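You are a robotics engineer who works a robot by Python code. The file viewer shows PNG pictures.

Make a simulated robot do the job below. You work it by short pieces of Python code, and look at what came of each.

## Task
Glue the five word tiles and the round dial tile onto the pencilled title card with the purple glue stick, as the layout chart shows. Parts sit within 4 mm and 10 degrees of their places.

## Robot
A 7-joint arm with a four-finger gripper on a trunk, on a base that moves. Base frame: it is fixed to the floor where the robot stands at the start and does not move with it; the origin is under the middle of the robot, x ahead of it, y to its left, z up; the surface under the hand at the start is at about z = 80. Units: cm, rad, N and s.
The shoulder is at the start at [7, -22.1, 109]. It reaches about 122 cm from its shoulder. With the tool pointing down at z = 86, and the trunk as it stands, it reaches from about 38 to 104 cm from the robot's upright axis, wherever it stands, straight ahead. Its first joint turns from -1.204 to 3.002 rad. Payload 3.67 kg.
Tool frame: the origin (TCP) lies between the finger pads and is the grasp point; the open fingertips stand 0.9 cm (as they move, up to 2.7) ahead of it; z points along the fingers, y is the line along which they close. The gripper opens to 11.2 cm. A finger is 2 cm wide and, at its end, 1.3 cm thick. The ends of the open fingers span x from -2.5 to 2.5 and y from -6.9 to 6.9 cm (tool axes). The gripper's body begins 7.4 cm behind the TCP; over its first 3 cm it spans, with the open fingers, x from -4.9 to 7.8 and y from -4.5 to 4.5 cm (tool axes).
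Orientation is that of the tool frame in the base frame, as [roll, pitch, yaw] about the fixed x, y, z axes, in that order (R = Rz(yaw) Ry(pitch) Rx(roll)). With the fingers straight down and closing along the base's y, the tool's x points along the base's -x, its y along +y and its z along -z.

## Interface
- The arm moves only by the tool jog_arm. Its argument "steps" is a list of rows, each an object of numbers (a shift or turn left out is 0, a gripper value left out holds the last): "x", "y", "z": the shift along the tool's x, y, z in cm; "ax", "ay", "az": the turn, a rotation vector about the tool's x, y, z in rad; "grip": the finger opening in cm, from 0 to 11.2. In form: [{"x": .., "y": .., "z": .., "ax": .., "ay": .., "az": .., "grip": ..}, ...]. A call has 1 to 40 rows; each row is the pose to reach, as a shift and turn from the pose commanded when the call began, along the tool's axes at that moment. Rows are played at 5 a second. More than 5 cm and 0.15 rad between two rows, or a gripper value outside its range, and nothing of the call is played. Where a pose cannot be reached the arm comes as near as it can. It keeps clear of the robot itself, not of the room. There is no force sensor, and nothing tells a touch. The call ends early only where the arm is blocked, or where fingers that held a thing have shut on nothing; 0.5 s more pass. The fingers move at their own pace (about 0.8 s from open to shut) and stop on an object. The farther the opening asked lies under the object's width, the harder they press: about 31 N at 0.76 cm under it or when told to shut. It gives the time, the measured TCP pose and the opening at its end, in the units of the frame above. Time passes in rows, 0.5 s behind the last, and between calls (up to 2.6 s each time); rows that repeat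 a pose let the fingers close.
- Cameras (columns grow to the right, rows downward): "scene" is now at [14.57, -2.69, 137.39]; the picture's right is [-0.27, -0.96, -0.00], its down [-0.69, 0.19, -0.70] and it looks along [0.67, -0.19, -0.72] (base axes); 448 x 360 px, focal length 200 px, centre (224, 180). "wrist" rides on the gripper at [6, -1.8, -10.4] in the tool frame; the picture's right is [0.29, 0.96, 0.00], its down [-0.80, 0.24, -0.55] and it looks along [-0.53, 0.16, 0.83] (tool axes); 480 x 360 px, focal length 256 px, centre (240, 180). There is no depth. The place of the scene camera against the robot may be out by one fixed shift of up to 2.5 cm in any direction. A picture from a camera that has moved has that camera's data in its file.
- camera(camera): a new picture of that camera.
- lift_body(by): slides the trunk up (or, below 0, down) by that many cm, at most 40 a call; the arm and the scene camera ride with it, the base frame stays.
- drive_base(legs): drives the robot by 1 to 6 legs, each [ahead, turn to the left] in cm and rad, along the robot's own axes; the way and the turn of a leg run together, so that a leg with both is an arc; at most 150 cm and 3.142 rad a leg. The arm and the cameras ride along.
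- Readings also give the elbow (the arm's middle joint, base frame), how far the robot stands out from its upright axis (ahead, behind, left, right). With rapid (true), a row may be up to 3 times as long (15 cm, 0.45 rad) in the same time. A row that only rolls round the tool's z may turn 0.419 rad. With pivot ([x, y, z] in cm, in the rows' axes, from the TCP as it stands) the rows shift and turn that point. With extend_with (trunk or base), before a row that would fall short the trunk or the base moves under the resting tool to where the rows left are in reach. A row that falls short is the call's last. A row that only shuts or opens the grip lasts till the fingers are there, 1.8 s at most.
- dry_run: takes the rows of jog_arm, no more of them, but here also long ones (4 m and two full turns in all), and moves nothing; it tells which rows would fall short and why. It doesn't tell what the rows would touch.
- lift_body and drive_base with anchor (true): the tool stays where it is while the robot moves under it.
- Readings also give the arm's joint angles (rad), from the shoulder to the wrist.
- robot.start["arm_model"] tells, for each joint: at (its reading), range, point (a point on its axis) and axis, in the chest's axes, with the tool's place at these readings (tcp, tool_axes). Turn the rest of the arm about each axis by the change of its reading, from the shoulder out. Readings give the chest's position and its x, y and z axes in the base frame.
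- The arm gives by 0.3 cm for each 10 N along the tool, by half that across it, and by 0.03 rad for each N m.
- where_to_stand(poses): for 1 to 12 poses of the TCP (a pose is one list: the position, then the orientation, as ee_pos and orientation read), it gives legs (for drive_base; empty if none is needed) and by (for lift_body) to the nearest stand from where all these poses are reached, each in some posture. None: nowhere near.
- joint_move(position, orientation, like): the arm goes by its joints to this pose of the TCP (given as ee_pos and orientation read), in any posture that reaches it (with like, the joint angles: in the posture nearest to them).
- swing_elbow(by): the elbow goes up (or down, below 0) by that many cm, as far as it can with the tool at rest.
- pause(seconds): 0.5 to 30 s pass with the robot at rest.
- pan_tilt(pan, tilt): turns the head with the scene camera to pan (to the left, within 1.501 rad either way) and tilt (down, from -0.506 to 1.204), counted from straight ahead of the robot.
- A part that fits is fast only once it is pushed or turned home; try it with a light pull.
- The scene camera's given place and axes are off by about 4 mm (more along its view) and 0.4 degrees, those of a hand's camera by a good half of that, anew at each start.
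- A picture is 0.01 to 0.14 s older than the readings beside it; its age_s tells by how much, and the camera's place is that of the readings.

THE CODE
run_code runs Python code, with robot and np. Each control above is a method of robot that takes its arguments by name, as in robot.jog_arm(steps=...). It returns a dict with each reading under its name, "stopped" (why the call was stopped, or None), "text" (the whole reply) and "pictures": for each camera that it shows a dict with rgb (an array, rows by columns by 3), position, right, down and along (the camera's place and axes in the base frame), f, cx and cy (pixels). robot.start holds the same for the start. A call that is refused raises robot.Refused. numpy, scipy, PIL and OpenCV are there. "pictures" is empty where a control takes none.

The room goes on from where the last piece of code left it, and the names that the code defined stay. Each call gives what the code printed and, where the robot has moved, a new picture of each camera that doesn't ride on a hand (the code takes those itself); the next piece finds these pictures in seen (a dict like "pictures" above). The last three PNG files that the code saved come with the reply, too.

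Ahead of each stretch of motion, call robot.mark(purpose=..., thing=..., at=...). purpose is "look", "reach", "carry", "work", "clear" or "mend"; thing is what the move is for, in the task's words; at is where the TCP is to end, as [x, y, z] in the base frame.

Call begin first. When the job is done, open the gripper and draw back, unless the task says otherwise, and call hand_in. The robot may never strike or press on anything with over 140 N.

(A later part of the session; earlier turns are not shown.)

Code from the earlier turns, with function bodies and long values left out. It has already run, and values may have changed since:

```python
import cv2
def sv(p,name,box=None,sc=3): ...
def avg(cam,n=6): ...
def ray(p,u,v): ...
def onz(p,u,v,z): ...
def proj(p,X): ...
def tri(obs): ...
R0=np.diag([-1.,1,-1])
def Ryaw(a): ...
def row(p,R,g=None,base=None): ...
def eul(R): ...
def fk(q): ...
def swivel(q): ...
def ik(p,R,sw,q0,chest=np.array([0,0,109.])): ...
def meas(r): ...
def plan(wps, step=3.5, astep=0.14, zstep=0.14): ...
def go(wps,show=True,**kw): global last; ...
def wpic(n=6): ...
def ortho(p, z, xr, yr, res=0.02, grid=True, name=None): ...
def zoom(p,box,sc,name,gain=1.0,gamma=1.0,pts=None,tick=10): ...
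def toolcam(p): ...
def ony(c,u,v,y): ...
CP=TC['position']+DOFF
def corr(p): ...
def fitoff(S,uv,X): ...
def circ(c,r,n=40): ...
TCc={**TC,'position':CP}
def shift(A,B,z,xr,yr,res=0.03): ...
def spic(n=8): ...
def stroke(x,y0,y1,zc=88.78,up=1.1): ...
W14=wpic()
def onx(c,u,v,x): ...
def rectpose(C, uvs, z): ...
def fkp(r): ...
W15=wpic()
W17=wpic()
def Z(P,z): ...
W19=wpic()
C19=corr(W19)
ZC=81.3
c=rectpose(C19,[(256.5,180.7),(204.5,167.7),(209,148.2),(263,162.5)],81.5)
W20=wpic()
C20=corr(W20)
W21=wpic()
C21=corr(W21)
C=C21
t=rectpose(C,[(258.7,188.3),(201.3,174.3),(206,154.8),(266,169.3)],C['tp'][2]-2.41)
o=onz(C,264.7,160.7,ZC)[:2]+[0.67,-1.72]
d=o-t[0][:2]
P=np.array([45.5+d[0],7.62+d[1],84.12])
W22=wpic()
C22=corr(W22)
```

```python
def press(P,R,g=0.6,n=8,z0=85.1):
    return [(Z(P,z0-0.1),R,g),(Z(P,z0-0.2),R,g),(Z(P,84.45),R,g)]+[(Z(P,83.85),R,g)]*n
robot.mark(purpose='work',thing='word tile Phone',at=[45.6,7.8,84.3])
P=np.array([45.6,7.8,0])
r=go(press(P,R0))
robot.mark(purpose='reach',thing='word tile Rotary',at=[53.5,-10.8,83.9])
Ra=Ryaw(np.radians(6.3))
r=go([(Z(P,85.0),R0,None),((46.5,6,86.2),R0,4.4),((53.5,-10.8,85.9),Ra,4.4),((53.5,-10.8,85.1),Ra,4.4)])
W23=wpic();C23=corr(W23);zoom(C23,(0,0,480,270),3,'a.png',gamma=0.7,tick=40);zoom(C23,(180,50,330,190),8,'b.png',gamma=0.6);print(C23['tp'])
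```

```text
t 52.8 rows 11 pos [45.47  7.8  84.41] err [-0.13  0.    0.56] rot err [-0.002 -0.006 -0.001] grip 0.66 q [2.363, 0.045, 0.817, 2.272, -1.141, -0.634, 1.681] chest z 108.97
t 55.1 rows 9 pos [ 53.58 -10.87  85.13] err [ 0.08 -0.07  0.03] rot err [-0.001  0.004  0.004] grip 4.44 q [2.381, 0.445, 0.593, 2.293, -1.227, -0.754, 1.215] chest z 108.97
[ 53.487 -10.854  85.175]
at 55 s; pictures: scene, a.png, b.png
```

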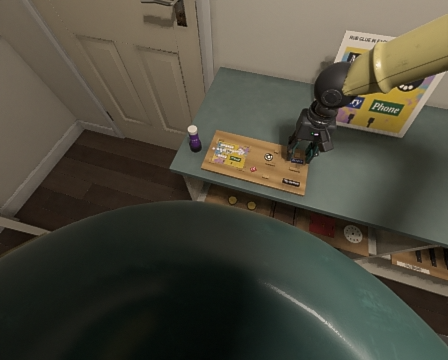

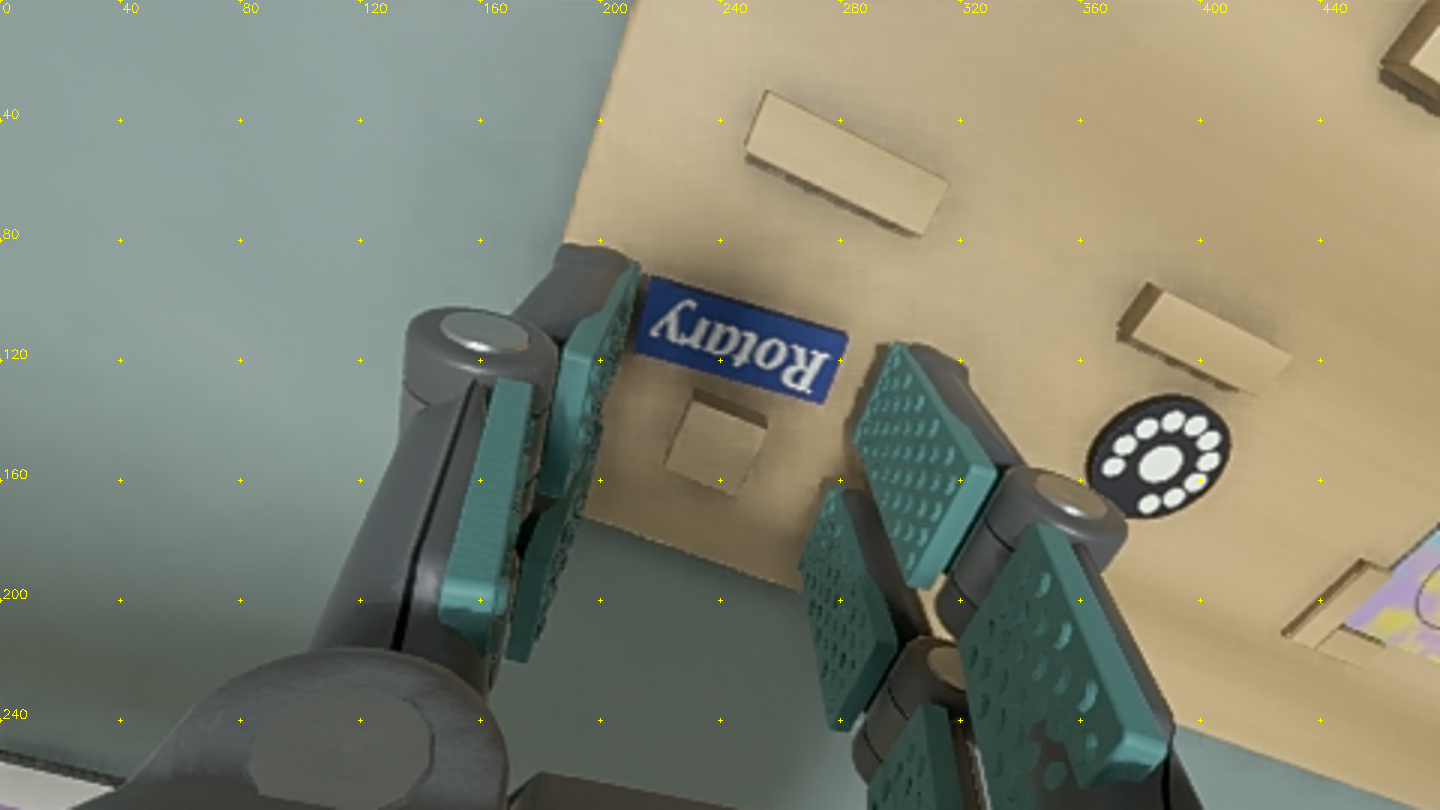

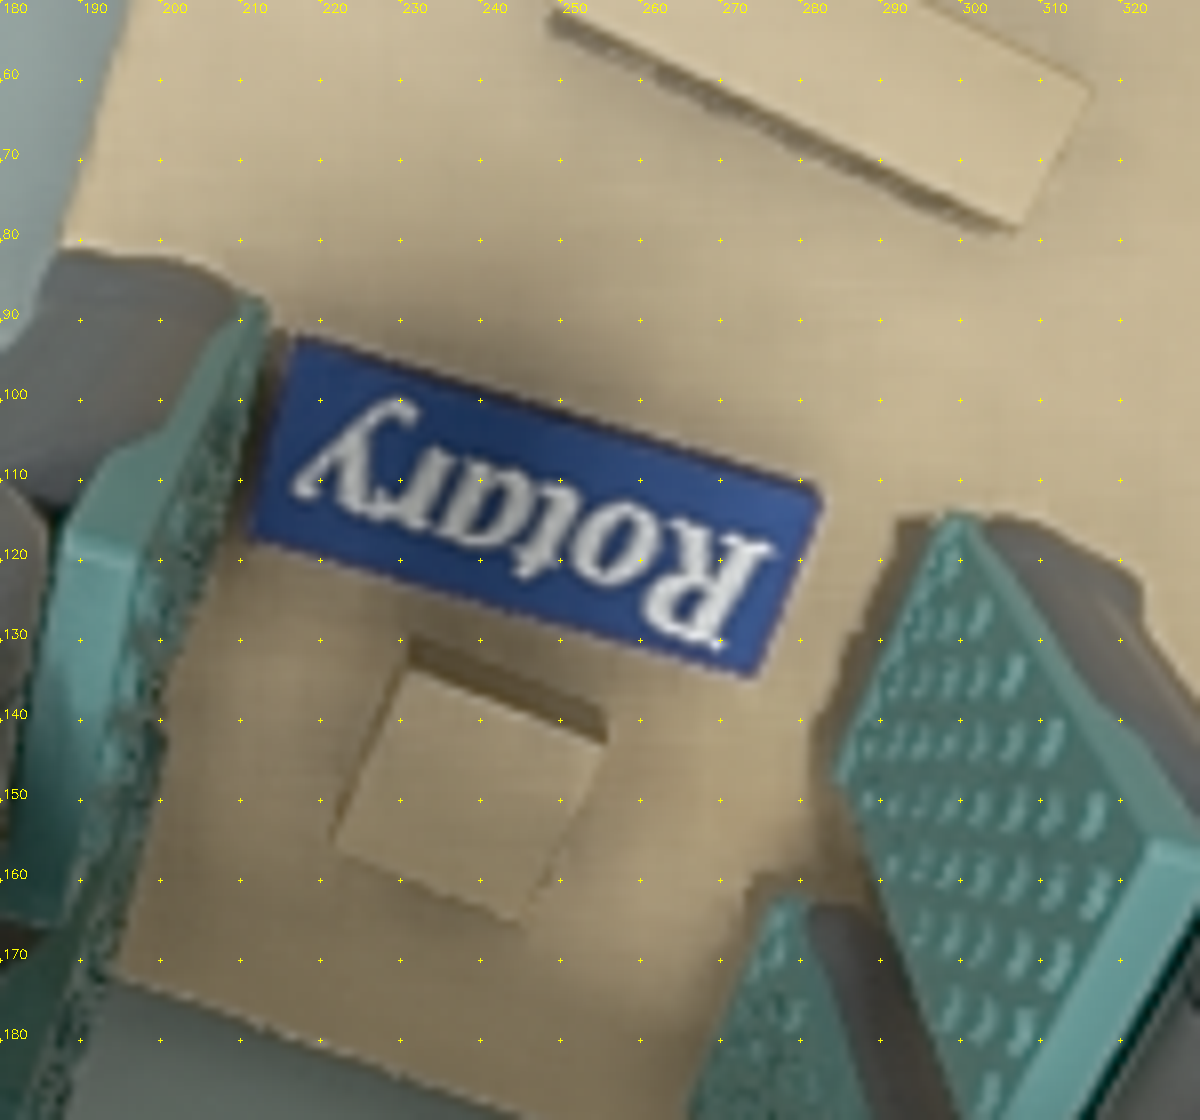

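```python
c=rectpose(C23,[(274.5,135),(211,117.2),(216.6,93.3),(283,112.8)],81.52);print(c)
a=np.radians(c[1]);Ra=Ryaw(a)
d=c[0][:2]+1.45*np.array([np.cos(a),np.sin(a)])-C23['tp'][:2];print(d);assert np.abs(d).max()<0.3
P=np.array([53.5+d[0],-10.8+d[1],83.8])
r=go([(Z(P,84.25),Ra,4.4),(P,Ra,4.4),(P,Ra,4.4),(P,Ra,3.1)])
W24=wpic();C24=corr(W24);zoom(C24,(180,50,330,190),6,'a.png',gamma=0.6);print(C24['tp'])
if 3.6<r['grip_width']<4.0:
    robot.mark(purpose='carry',thing='word tile Rotary',at=[48.7,12.3,84.3])
    r=go([(Z(P,84.5),Ra,3.1),(Z(P,85.3),Ra,3.1),((53.2,-9.3,85.8),Ra,3.1),((48.7,12.3,85.5),R0,3.1,2.8),((48.7,12.3,84.9),R0,3.1)])
    W25=wpic();C25=corr(W25);zoom(C25,(150,40,350,200),7,'b.png',gamma=0.6);print(C25['tp'])
```

```text
(array([ 52.167, -11.17 ,  81.52 ]), np.float64(6.9), np.float64(3.79), np.float64(1.37))
[ 0.119 -0.141]
t 56.6 rows 4 pos [ 53.67 -10.92  84.05] err [0.051 0.021 0.25 ] rot err [0.001 0.    0.002] grip 3.76 q [2.365, 0.433, 0.578, 2.292, -1.253, -0.73, 1.22] chest z 108.96
[ 53.563 -10.907  84.058]
t 59.4 rows 12 pos [48.74 12.2  84.95] err [ 0.04 -0.1   0.05] rot err [-0.001 -0.003  0.001] grip 3.76 q [2.316, 0.017, 0.869, 2.15, -1.072, -0.705, 1.618] chest z 108.89
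[48.68  12.255 84.927]
at 59 s; pictures: scene, a.png, b.png
```

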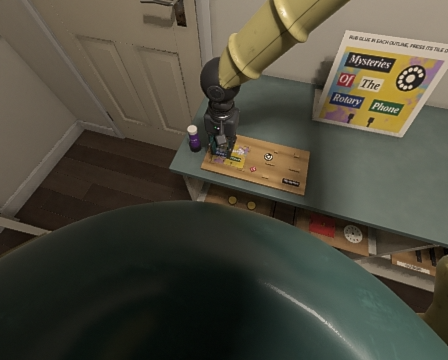

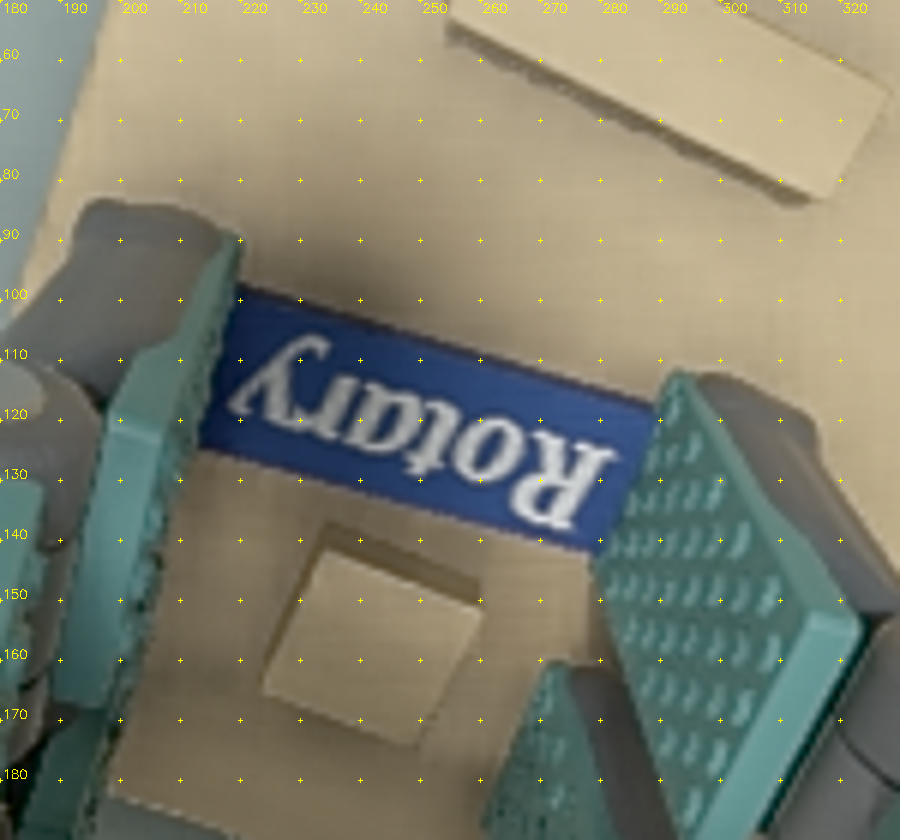

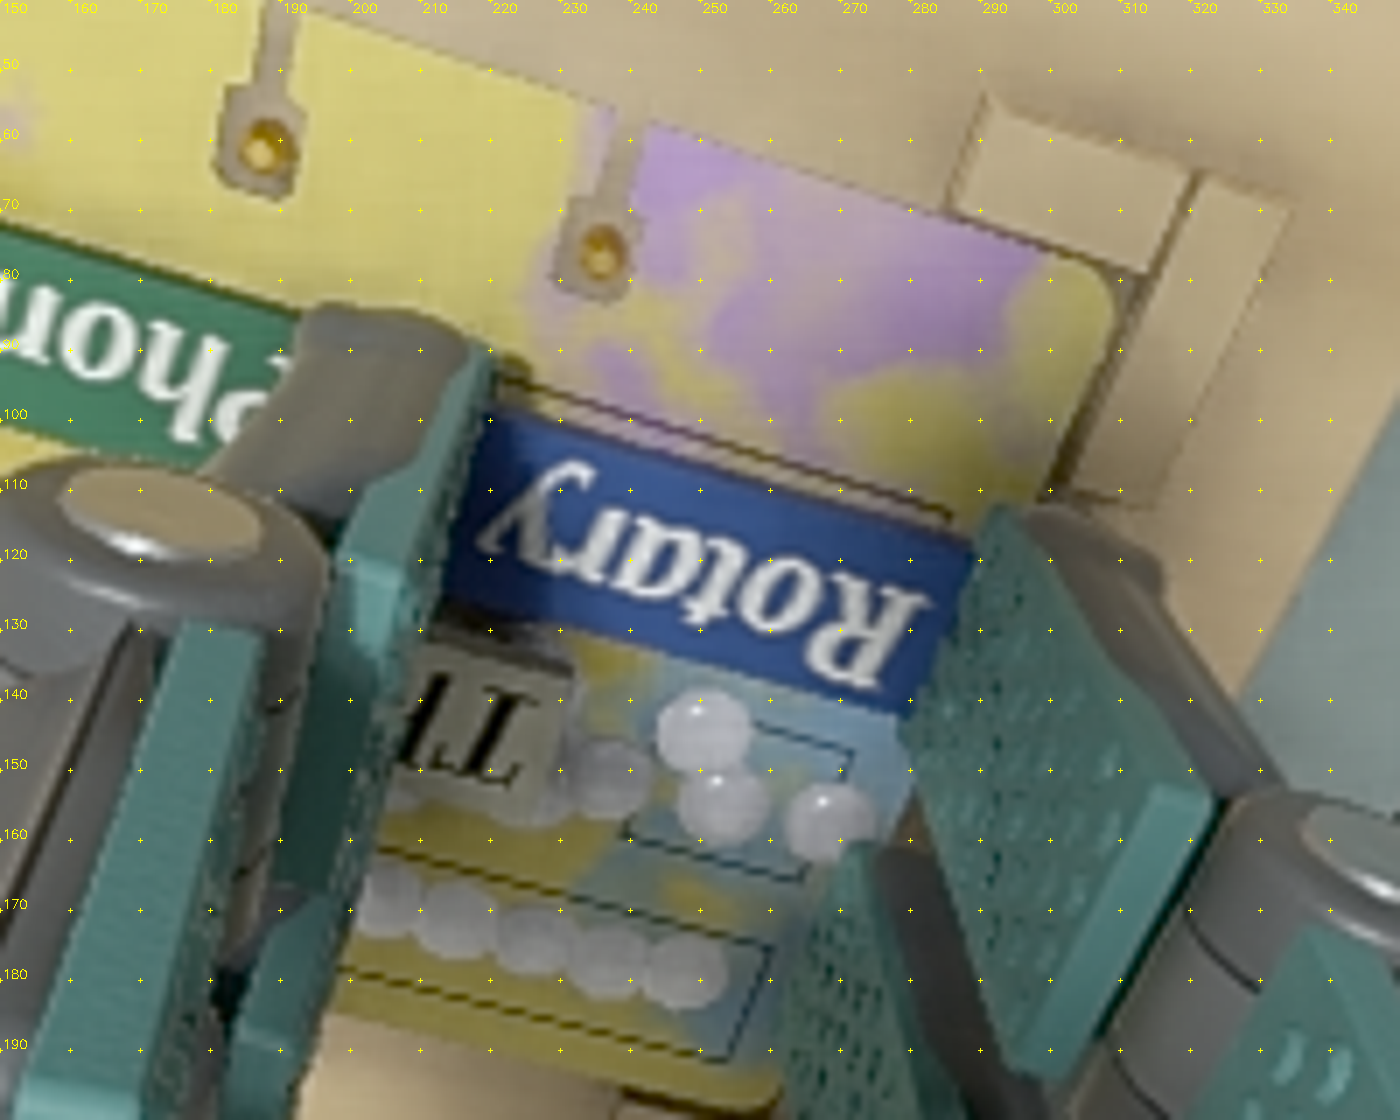

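```python
C=C25
t=rectpose(C,[(280,142.6),(211.5,124.7),(217.5,99),(289.5,119.3)],C['tp'][2]-2.45);print(t)
o=onz(C,286,113.3,ZC)[:2]+[0.67,-1.86];print(o,onz(C,271.8,147.3,ZC),onz(C,260.5,175,ZC))
d=o-t[0][:2];print(d);assert np.abs(d).max()<0.35
P=np.array([48.7+d[0],12.3+d[1],84.3])
r=go([(Z(P,84.5),R0,3.1),(P,R0,3.1),(P,R0,3.1),(P,R0,4.2),(Z(P,85.1),R0,4.2)])
W26=wpic();C26=corr(W26);zoom(C26,(130,40,330,200),7,'b.png',gamma=0.6);print(C26['tp'])
```

```text
(array([47.243, 12.216, 82.477]), np.float64(1.0), np.float64(3.79), np.float64(1.37))
[47.285 12.272] [48.798 14.119 81.3  ] [50.855 14.123 81.3  ]
[0.041 0.056]
t 61.0 rows 5 pos [48.73 12.37 85.08] err [-0.011  0.014 -0.02 ] rot err [-0.001 -0.006  0.001] grip 4.17 q [2.323, 0.014, 0.869, 2.15, -1.066, -0.705, 1.614] chest z 108.87
[48.666 12.359 85.08 ]
at 61 s; pictures: scene, b.png
```

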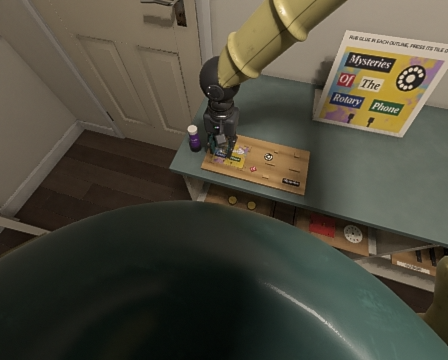

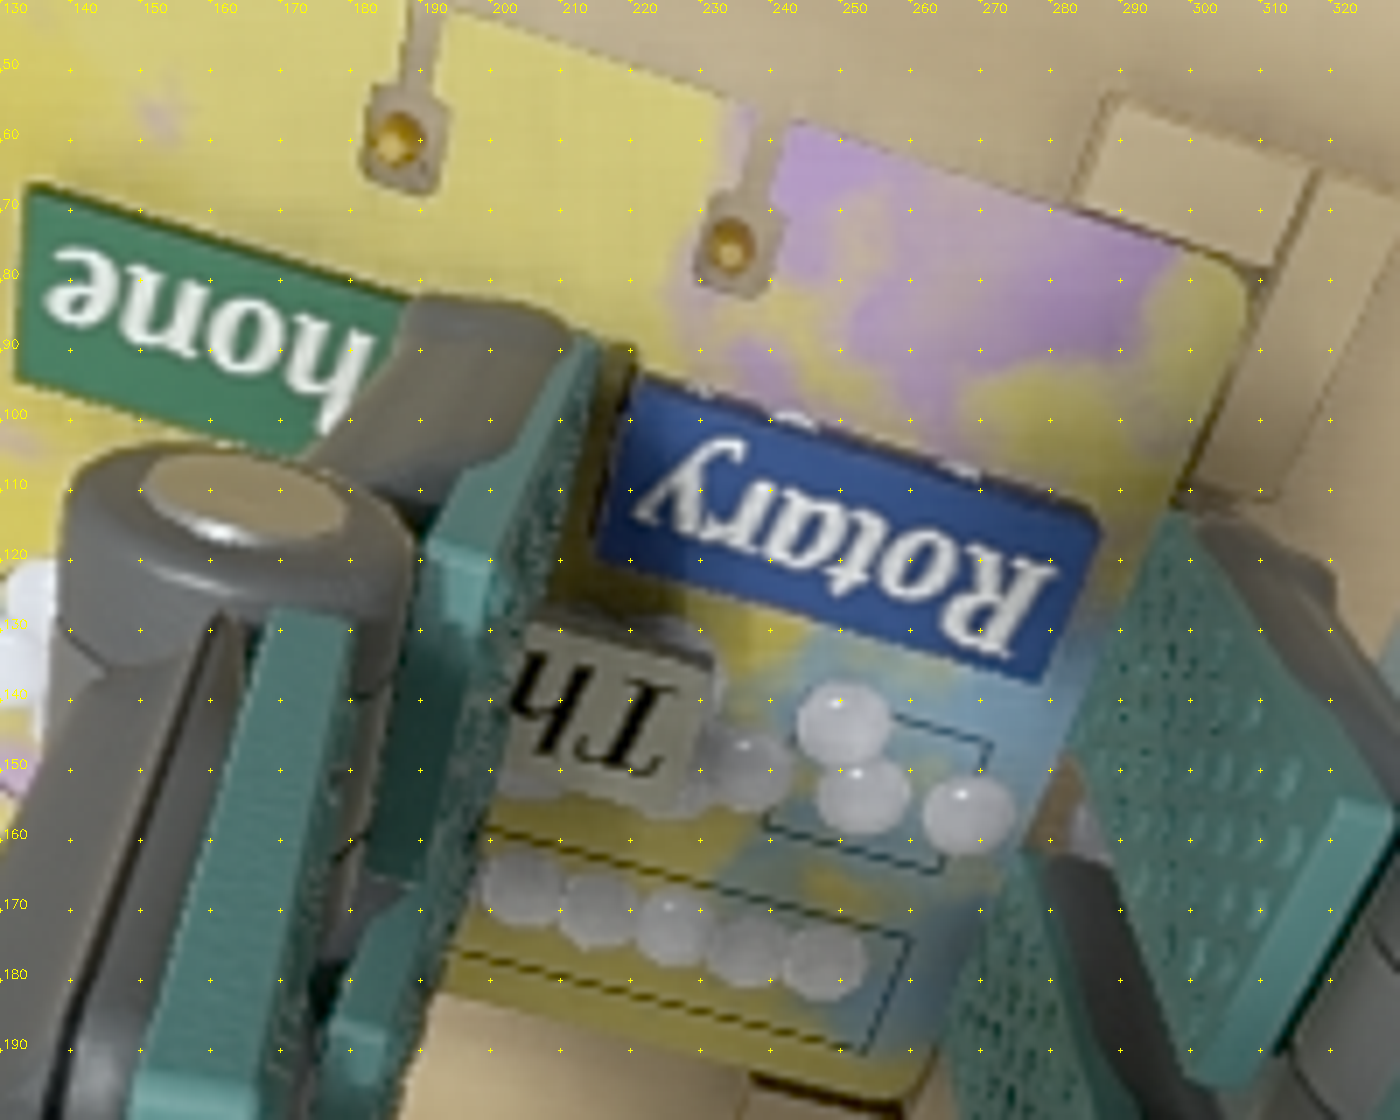

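```python
robot.mark(purpose='work',thing='word tile Rotary',at=[48.7,12.75,84.3])
P=np.array([48.7,12.75,0])
r=go(press(P,R0))
c=rectpose(C19,[(489/3,306/3),(180/3,220/3),(172/3,130/3),(501/3,228/3)],82.2);print(c)
Q=np.array([c[0][0]+1.45,c[0][1],85.6])
robot.mark(purpose='reach',thing='word tile Mysteries',at=[Q[0],Q[1],84.25])
r=go([(Z(P,85.0),R0,None),((48.5,11,86.2),R0,5.7),(Z(Q,86.3),R0,5.7,3.7),(Q,R0,5.7)])
W27=wpic();C27=corr(W27);zoom(C27,(0,0,480,270),3,'a.png',gamma=0.7,tick=40);zoom(C27,(180,50,330,190),8,'b.png',gamma=0.6);print(C27['tp'])
```

```text
t 63.2 rows 11 pos [48.64 12.69 84.3 ] err [-0.06 -0.06  0.45] rot err [ 0.001 -0.004  0.001] grip 0.6 q [2.314, -0.002, 0.859, 2.142, -1.07, -0.691, 1.618] chest z 108.88
(array([ 43.704, -10.239,  82.2  ]), np.float64(0.3), np.float64(4.92), np.float64(1.32))
t 65.5 rows 9 pos [ 45.2  -10.26  85.7 ] err [ 0.046 -0.021  0.1  ] rot err [-0.002 -0.001  0.   ] grip 5.75 q [2.477, 0.374, 0.564, 2.473, -1.295, -0.639, 1.513] chest z 109.08
[ 45.14  -10.256  85.654]
at 65 s; pictures: scene, a.png, b.png
```

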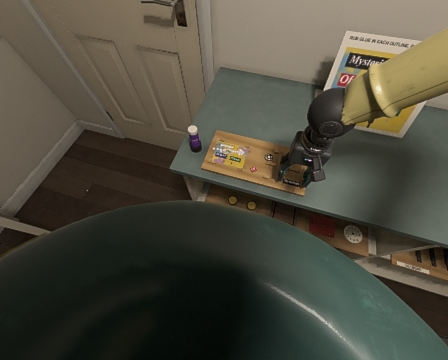

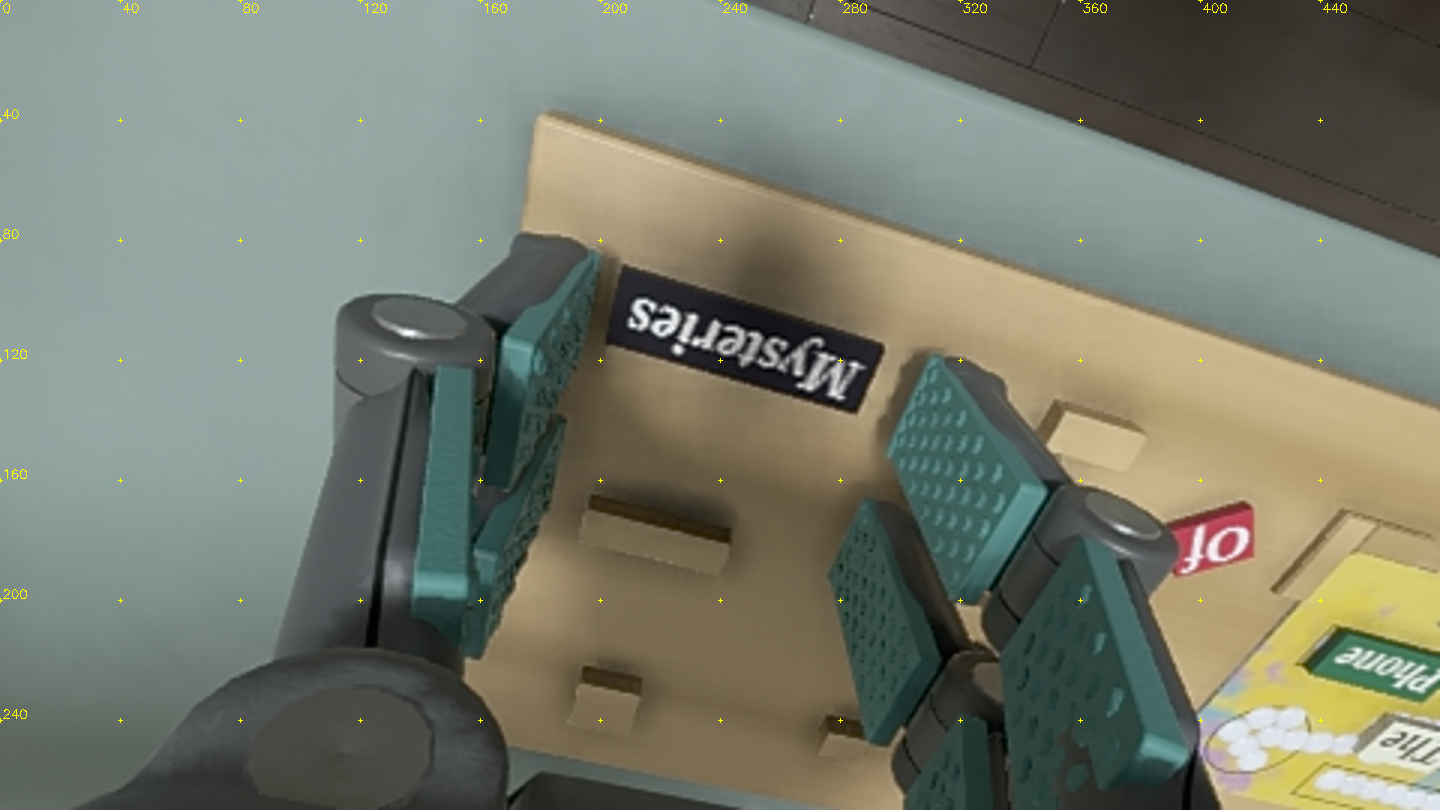

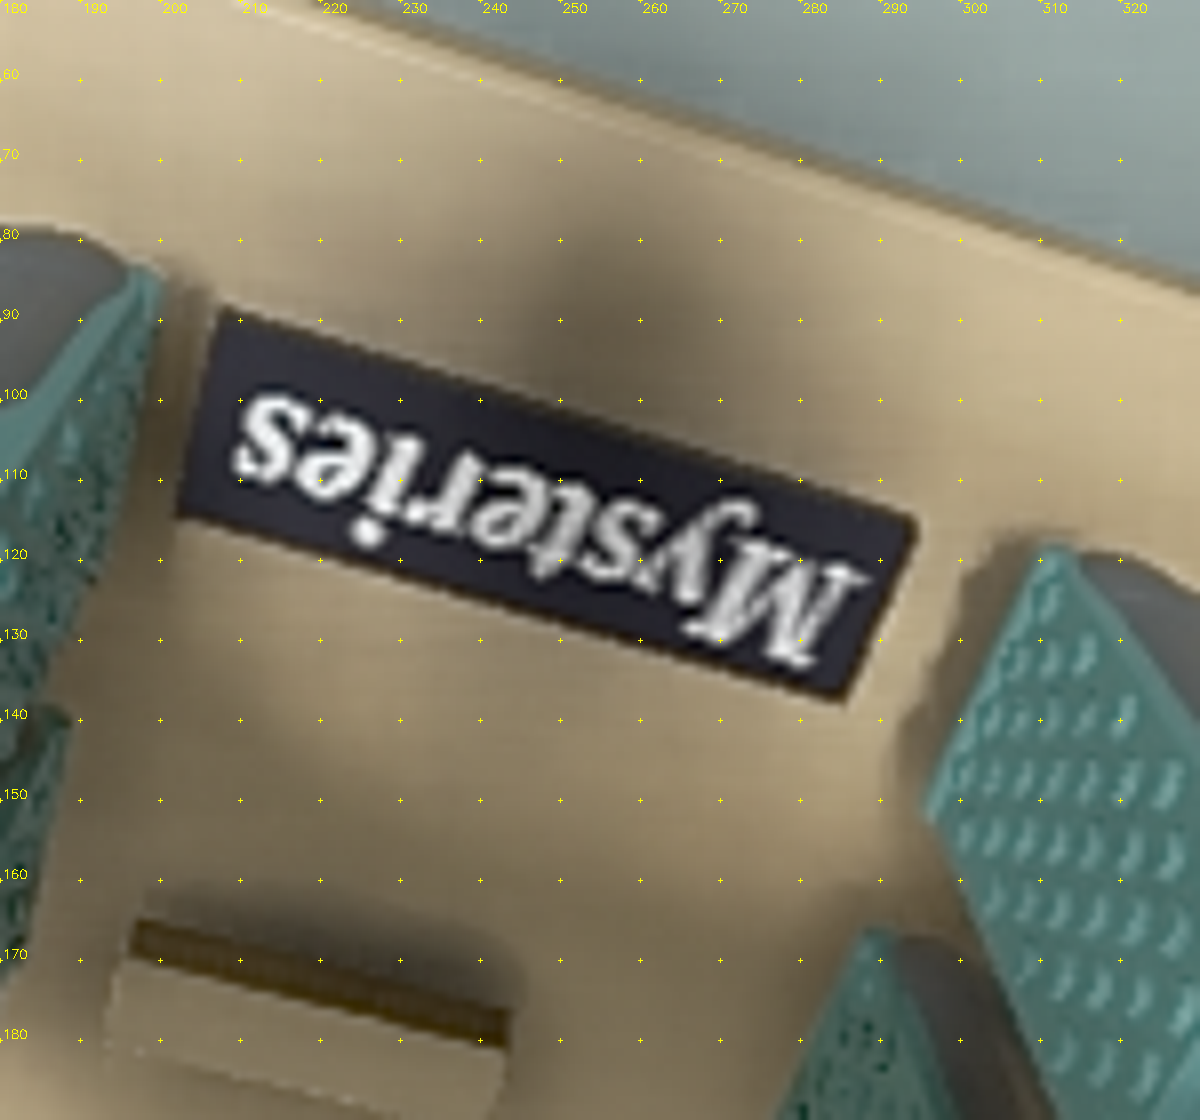

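```python
c=rectpose(C27,[(285.5,138),(202,114.3),(207.3,89.3),(295,116.5)],82.12);print(c)
d=c[0][:2]+[1.45,0]-C27['tp'][:2];print(d);assert np.abs(d).max()<0.3
P=np.array([Q[0]+d[0],Q[1]+d[1],84.2])
r=go([(Z(P,84.7),R0,5.7),(P,R0,5.7),(P,R0,5.7),(P,R0,4.3)])
W28=wpic();C28=corr(W28);zoom(C28,(180,50,330,190),6,'a.png',gamma=0.6);print(C28['tp'])
if 4.75<r['grip_width']<5.2:
    robot.mark(purpose='carry',thing='word tile Mysteries',at=[52.98,11.75,84.05])
    r=go([(Z(P,84.9),R0,4.3),((45.6,-8.9,85.8),R0,4.3),((52.98,11.75,85.4),R0,4.3,2.8),((52.98,11.75,84.7),R0,4.3)])
    W29=wpic();C29=corr(W29);zoom(C29,(140,0,350,170),7,'b.png',gamma=0.6);print(C29['tp'])
```

```text
(array([ 43.748, -10.351,  82.12 ]), np.float64(-0.0), np.float64(4.96), np.float64(1.37))
[ 0.058 -0.095]
t 67.0 rows 4 pos [ 45.12 -10.24  84.18] err [-0.091  0.094 -0.02 ] rot err [-0.002 -0.001  0.   ] grip 5.01 q [2.457, 0.349, 0.541, 2.471, -1.335, -0.607, 1.545] chest z 109.08
[ 45.092 -10.224  84.217]
t 69.7 rows 11 pos [52.99 11.75 84.74] err [0.01 0.   0.04] rot err [-0.002 -0.001  0.   ] grip 5.01 q [2.279, 0.047, 0.845, 2.077, -1.054, -0.745, 1.522] chest z 108.9
[52.924 11.782 84.73 ]
at 70 s; pictures: scene, a.png, b.png
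```

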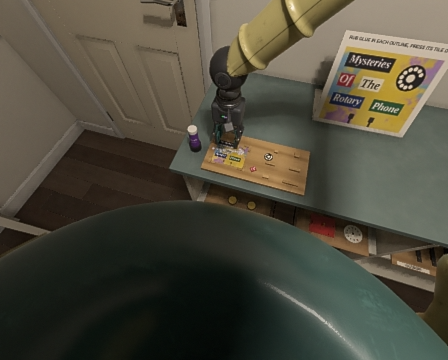

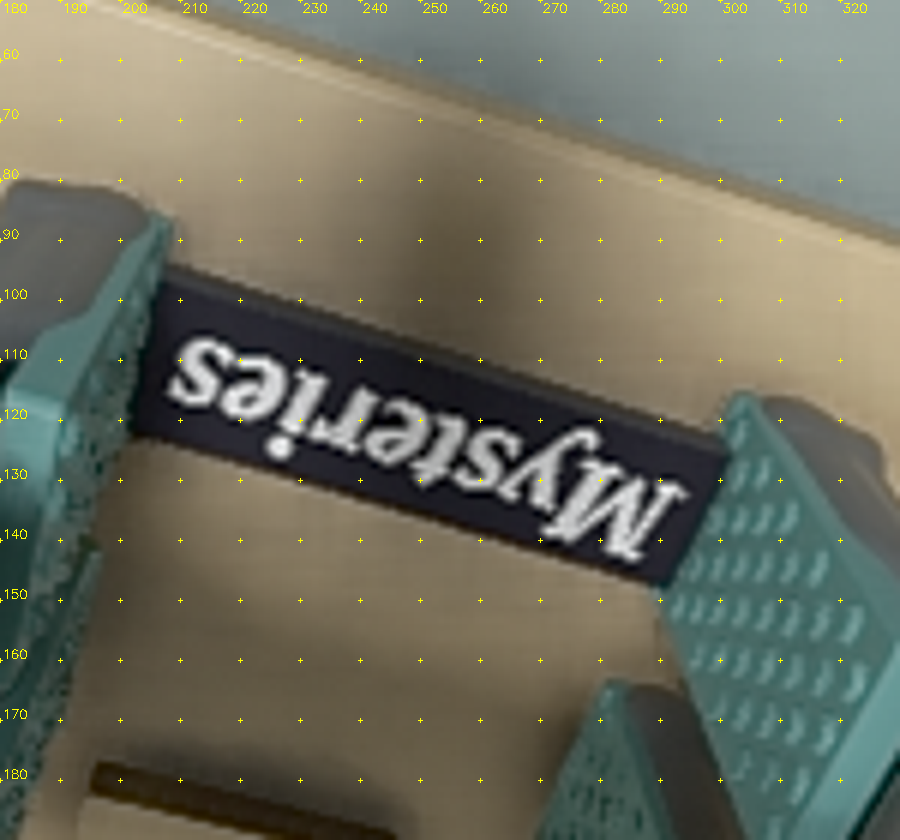

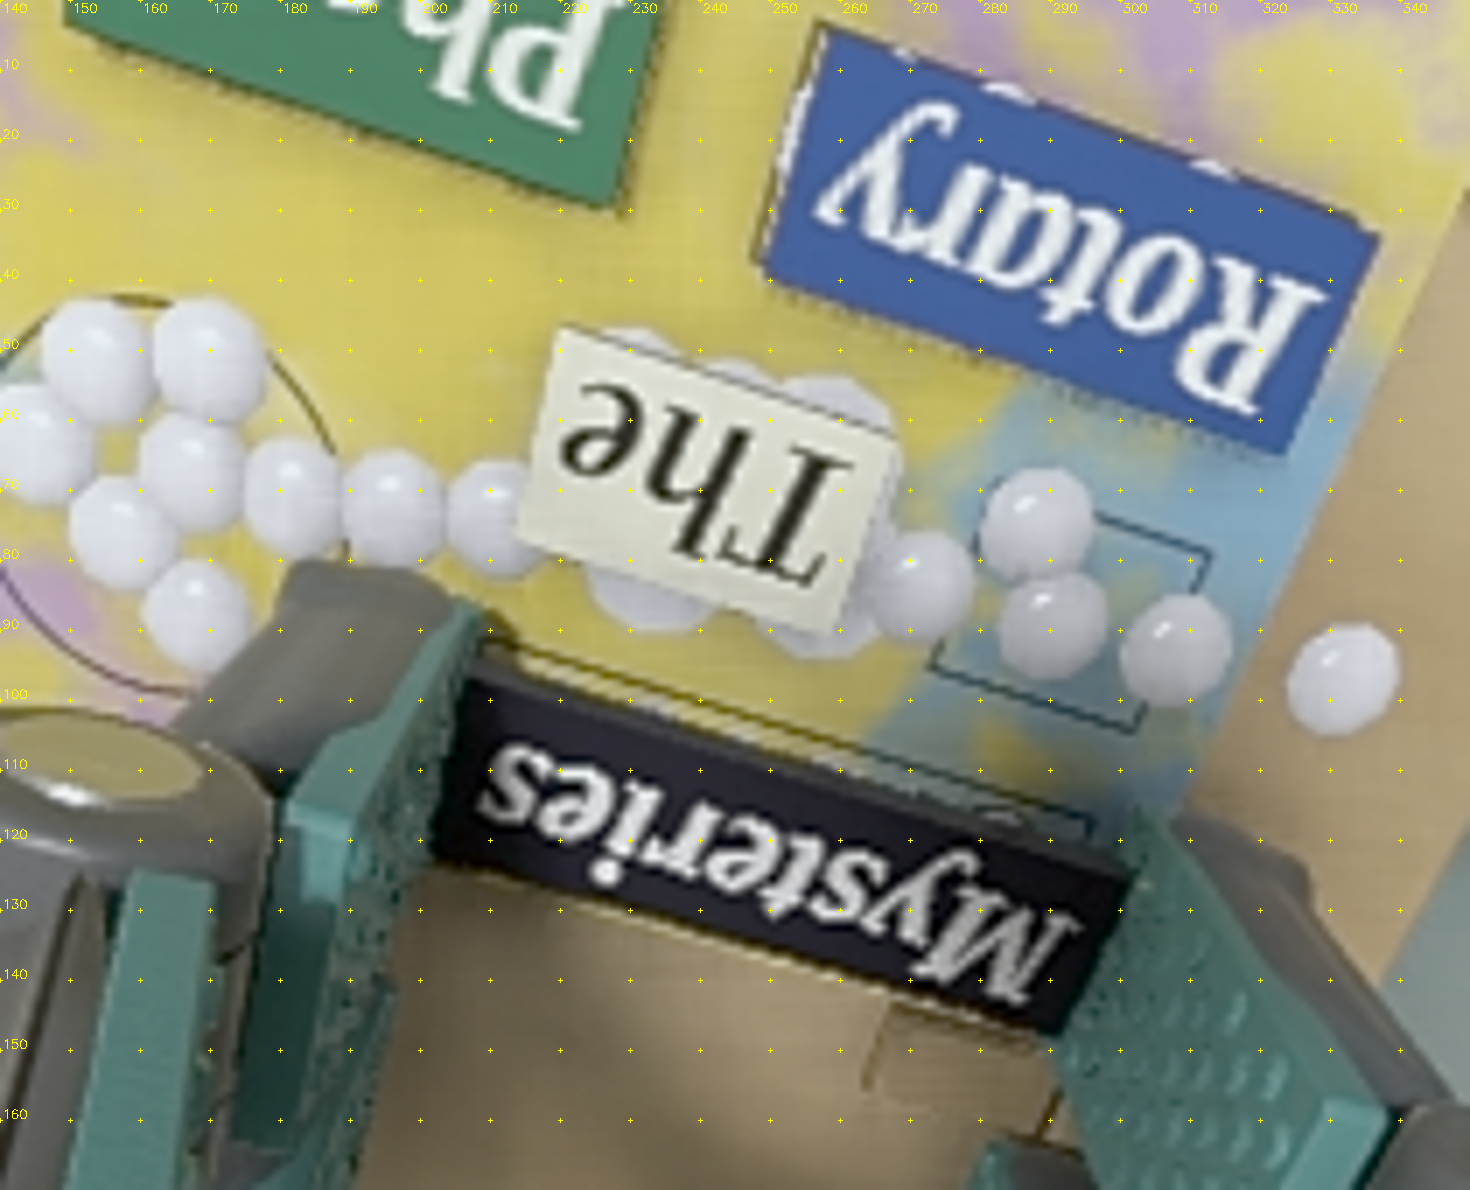

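```python
C=C29
print(ony(TCc,291.2,148.2,2.5),ony(TCc,301.7,125.5,2.5))
t=rectpose(C,[(291.2,148.2),(201.5,122.2),(206.5,96.5),(301.7,125.5)],C['tp'][2]-2.25);print(t)
o=onz(C,296,117,ZC)[:2]+[0.67,-2.46];print(o)
d=o-t[0][:2];print(d);assert np.abs(d).max()<0.35
P=np.array([52.98+d[0],11.75+d[1],84.0])
r=go([(Z(P,84.25),R0,4.3),(P,R0,4.3),(P,R0,4.3),(P,R0,5.5),(Z(P,85.1),R0,5.5)])
W30=wpic();C30=corr(W30);zoom(C30,(140,0,350,170),6,'b.png',gamma=0.6);print(C30['tp'])
ortho(C19,81.52,(42,56),(-7,5),res=0.0125,name='a.png');ortho(C21,81.52,(42,56),(-7,5),res=0.0125,name='c.png');
```

```text
[0.745 2.5   2.235] [2.099 2.5   2.22 ]
(array([51.494, 11.802, 82.48 ]), np.float64(-0.3), np.float64(4.97), np.float64(1.34))
[51.506 11.744]
[ 0.012 -0.058]
t 71.3 rows 5 pos [52.94 11.63 85.11] err [-0.052 -0.062  0.01 ] rot err [ 0.001 -0.003 -0.002] grip 5.48 q [2.292, 0.049, 0.845, 2.082, -1.045, -0.742, 1.52] chest z 108.9
[52.882 11.558 85.153]
at 71 s; pictures: scene, b.png, a.png, c.png
```

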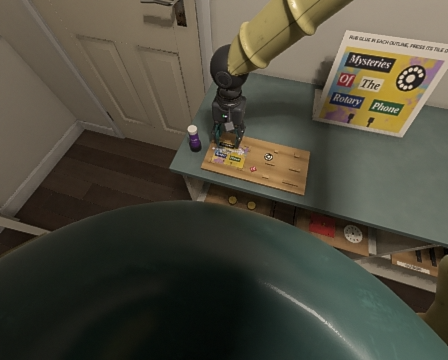

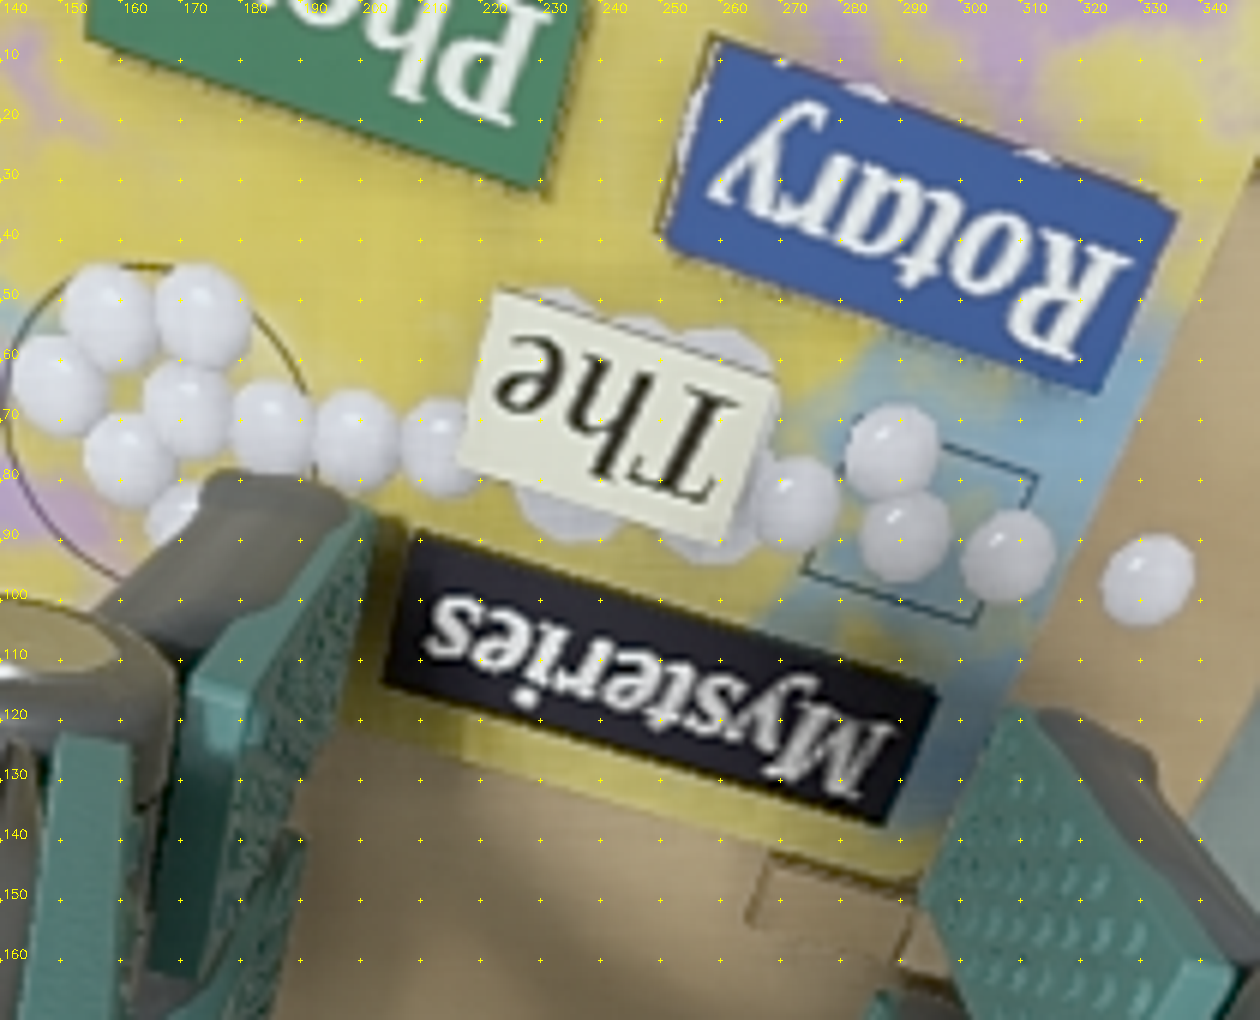

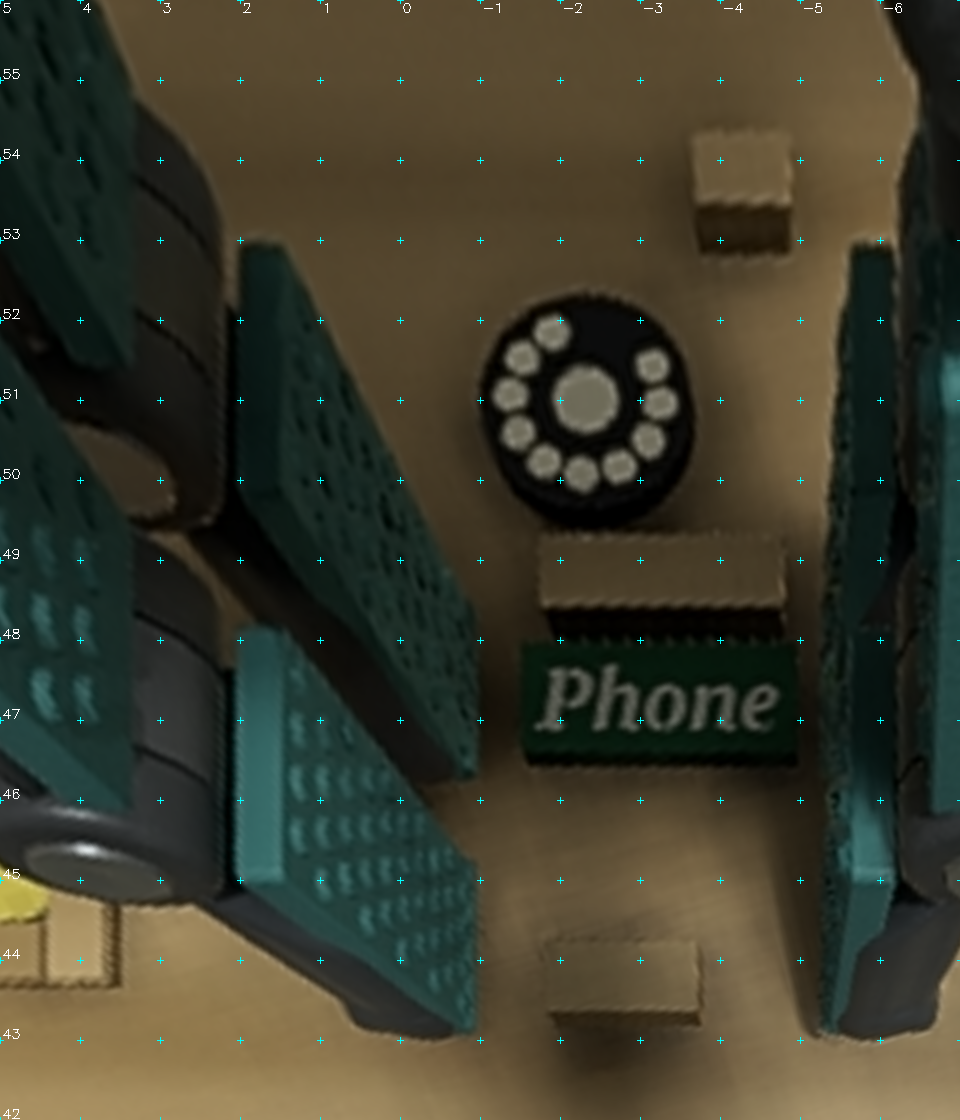

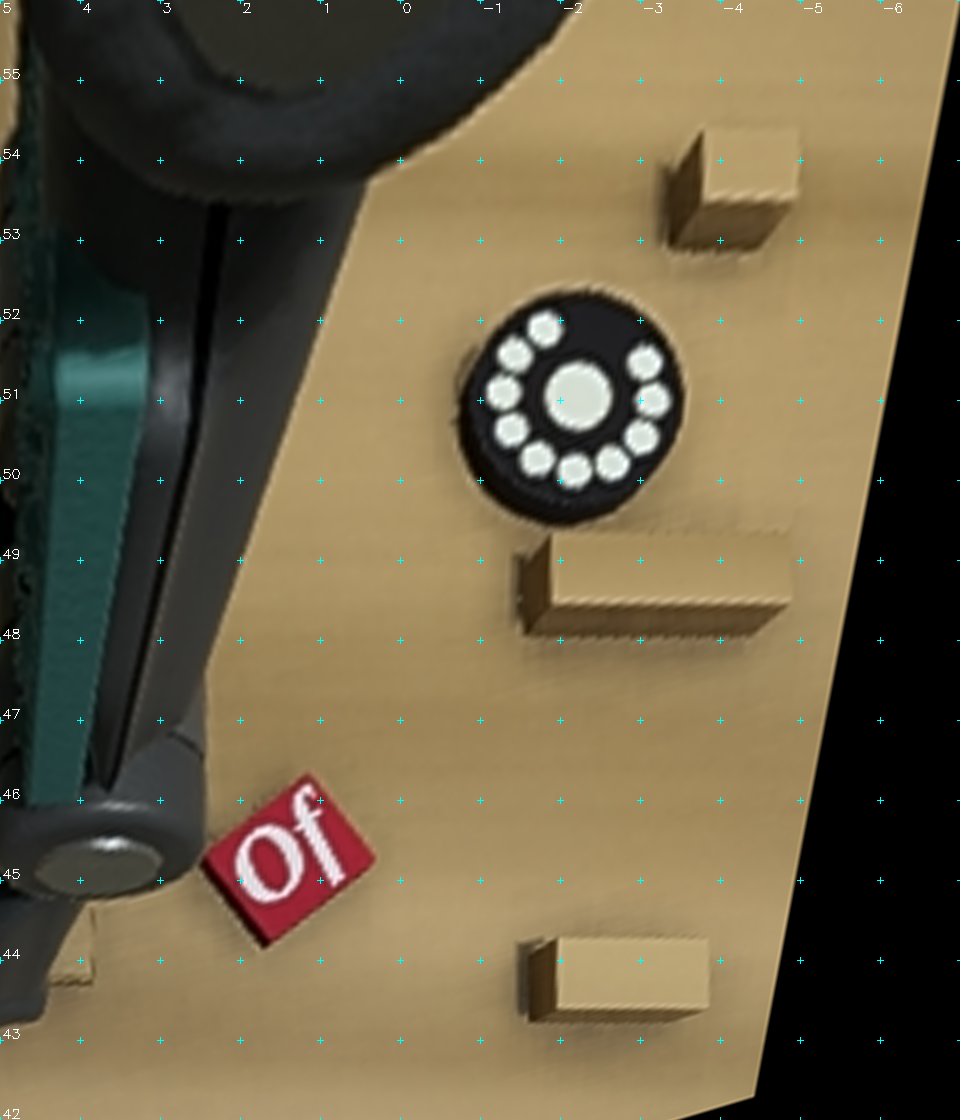

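```python
robot.mark(purpose='work',thing='word tile Mysteries',at=[52.98,11.6,84.3])
def toolview(W): return {**TCc,'rgb':W['rgb']}
def scalefit(A,zA,cA,B,zB,cB,half=(0.55,1.5)):
    res=0.015
    a=ortho(A,zA,(cA[0]-half[0],cA[0]+half[0]),(cA[1]-half[1],cA[1]+half[1]),res,False).astype(np.float32).mean(2)
    b=ortho(B,zB,(cB[0]-half[0]-.3,cB[0]+half[0]+.3),(cB[1]-half[1]-.3,cB[1]+half[1]+.3),res,False).astype(np.float32).mean(2)
    m=cv2.matchTemplate(b,a,cv2.TM_CCOEFF_NORMED);i,j=np.unravel_index(m.argmax(),m.shape)
    cc,M=cv2.findTransformECC(a,b,np.float32([[1,0,j],[0,1,i]]),cv2.MOTION_AFFINE,(3,200,1e-7),None,5);return cc,M
for nm,WA,uv,L,WBs,cB in [('Rotary',W23,[(274.5,135),(211,117.2),(216.6,93.3),(283,112.8)],3.78,(W24,W25),(1.45,0)),('Phone',W19,[(256.5,180.7),(204.5,167.7),(209,148.2),(263,162.5)],3.48,(W20,W21),(-1.72,0)),('The',W14,[(263,127.6),(224,117.3),(230.2,93.3),(270.8,105)],2.39,(W15,W17),(1.37,0))]:
    A=toolview(WA);c=rectpose(A,uv,3.6);zA=CP[2]+(3.6-CP[2])*L/c[2];c=rectpose(A,uv,zA);print(nm,'top z',WA['tp'][2]-zA,c)
    for WB in WBs:
        cc,M=scalefit(A,zA,c[0],toolview(WB),2.4,cB,(0.55,L/2-0.25));print(round(cc,3),M.ravel(),'tool z of top',CP[2]+(2.4-CP[2])/np.hypot(M[0,0],M[1,0]))
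P=np.array([52.98,11.6,0])
r=go(press(P,R0,g=0.8))
zoom(C25,(260,100,320,160),16,'a.png',gamma=0.6);zoom(C28,(270,100,330,160),16,'b.png',gamma=0.6)
```

```text
Rotary top z 81.49330973028728 (array([ 1.343, -0.172,  3.637]), np.float64(20.4), np.float64(3.78), np.float64(1.37))
0.968 [ 0.993 -0.001 22.995  0.003  0.99  19.315] tool z of top 2.488376647643287
0.75 [ 0.989 -0.003 23.582 -0.002  0.991 19.778] tool z of top 2.5428811383110883
Phone top z 81.25916009672451 (array([-2.039,  0.028,  3.761]), np.float64(25.5), np.float64(3.48), np.float64(1.43))
0.969 [ 0.98  -0.003 23.705 -0.004  0.98  20.714] tool z of top 2.6636774772498555
0.964 [ 0.979 -0.001 23.74  -0.004  0.978 20.852] tool z of top 2.6681549631907373
The top z 82.00265548904117 (array([ 1.359, -0.145,  4.267]), np.float64(45.8), np.float64(2.39), np.float64(1.42))
0.916 [ 0.998 -0.006 21.822 -0.021  0.995 20.473] tool z of top 2.4265879324414037
0.764 [ 0.989 -0.017 22.495 -0.029  0.979 21.568] tool z of top 2.5367758719603337
t 73.5 rows 11 pos [52.98 11.59 84.32] err [ 0.   -0.01  0.47] rot err [ 0.002  0.004 -0.002] grip 0.81 q [2.269, 0.051, 0.843, 2.077, -1.063, -0.744, 1.524] chest z 109.03
at 74 s; pictures: scene, a.png, b.png
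```

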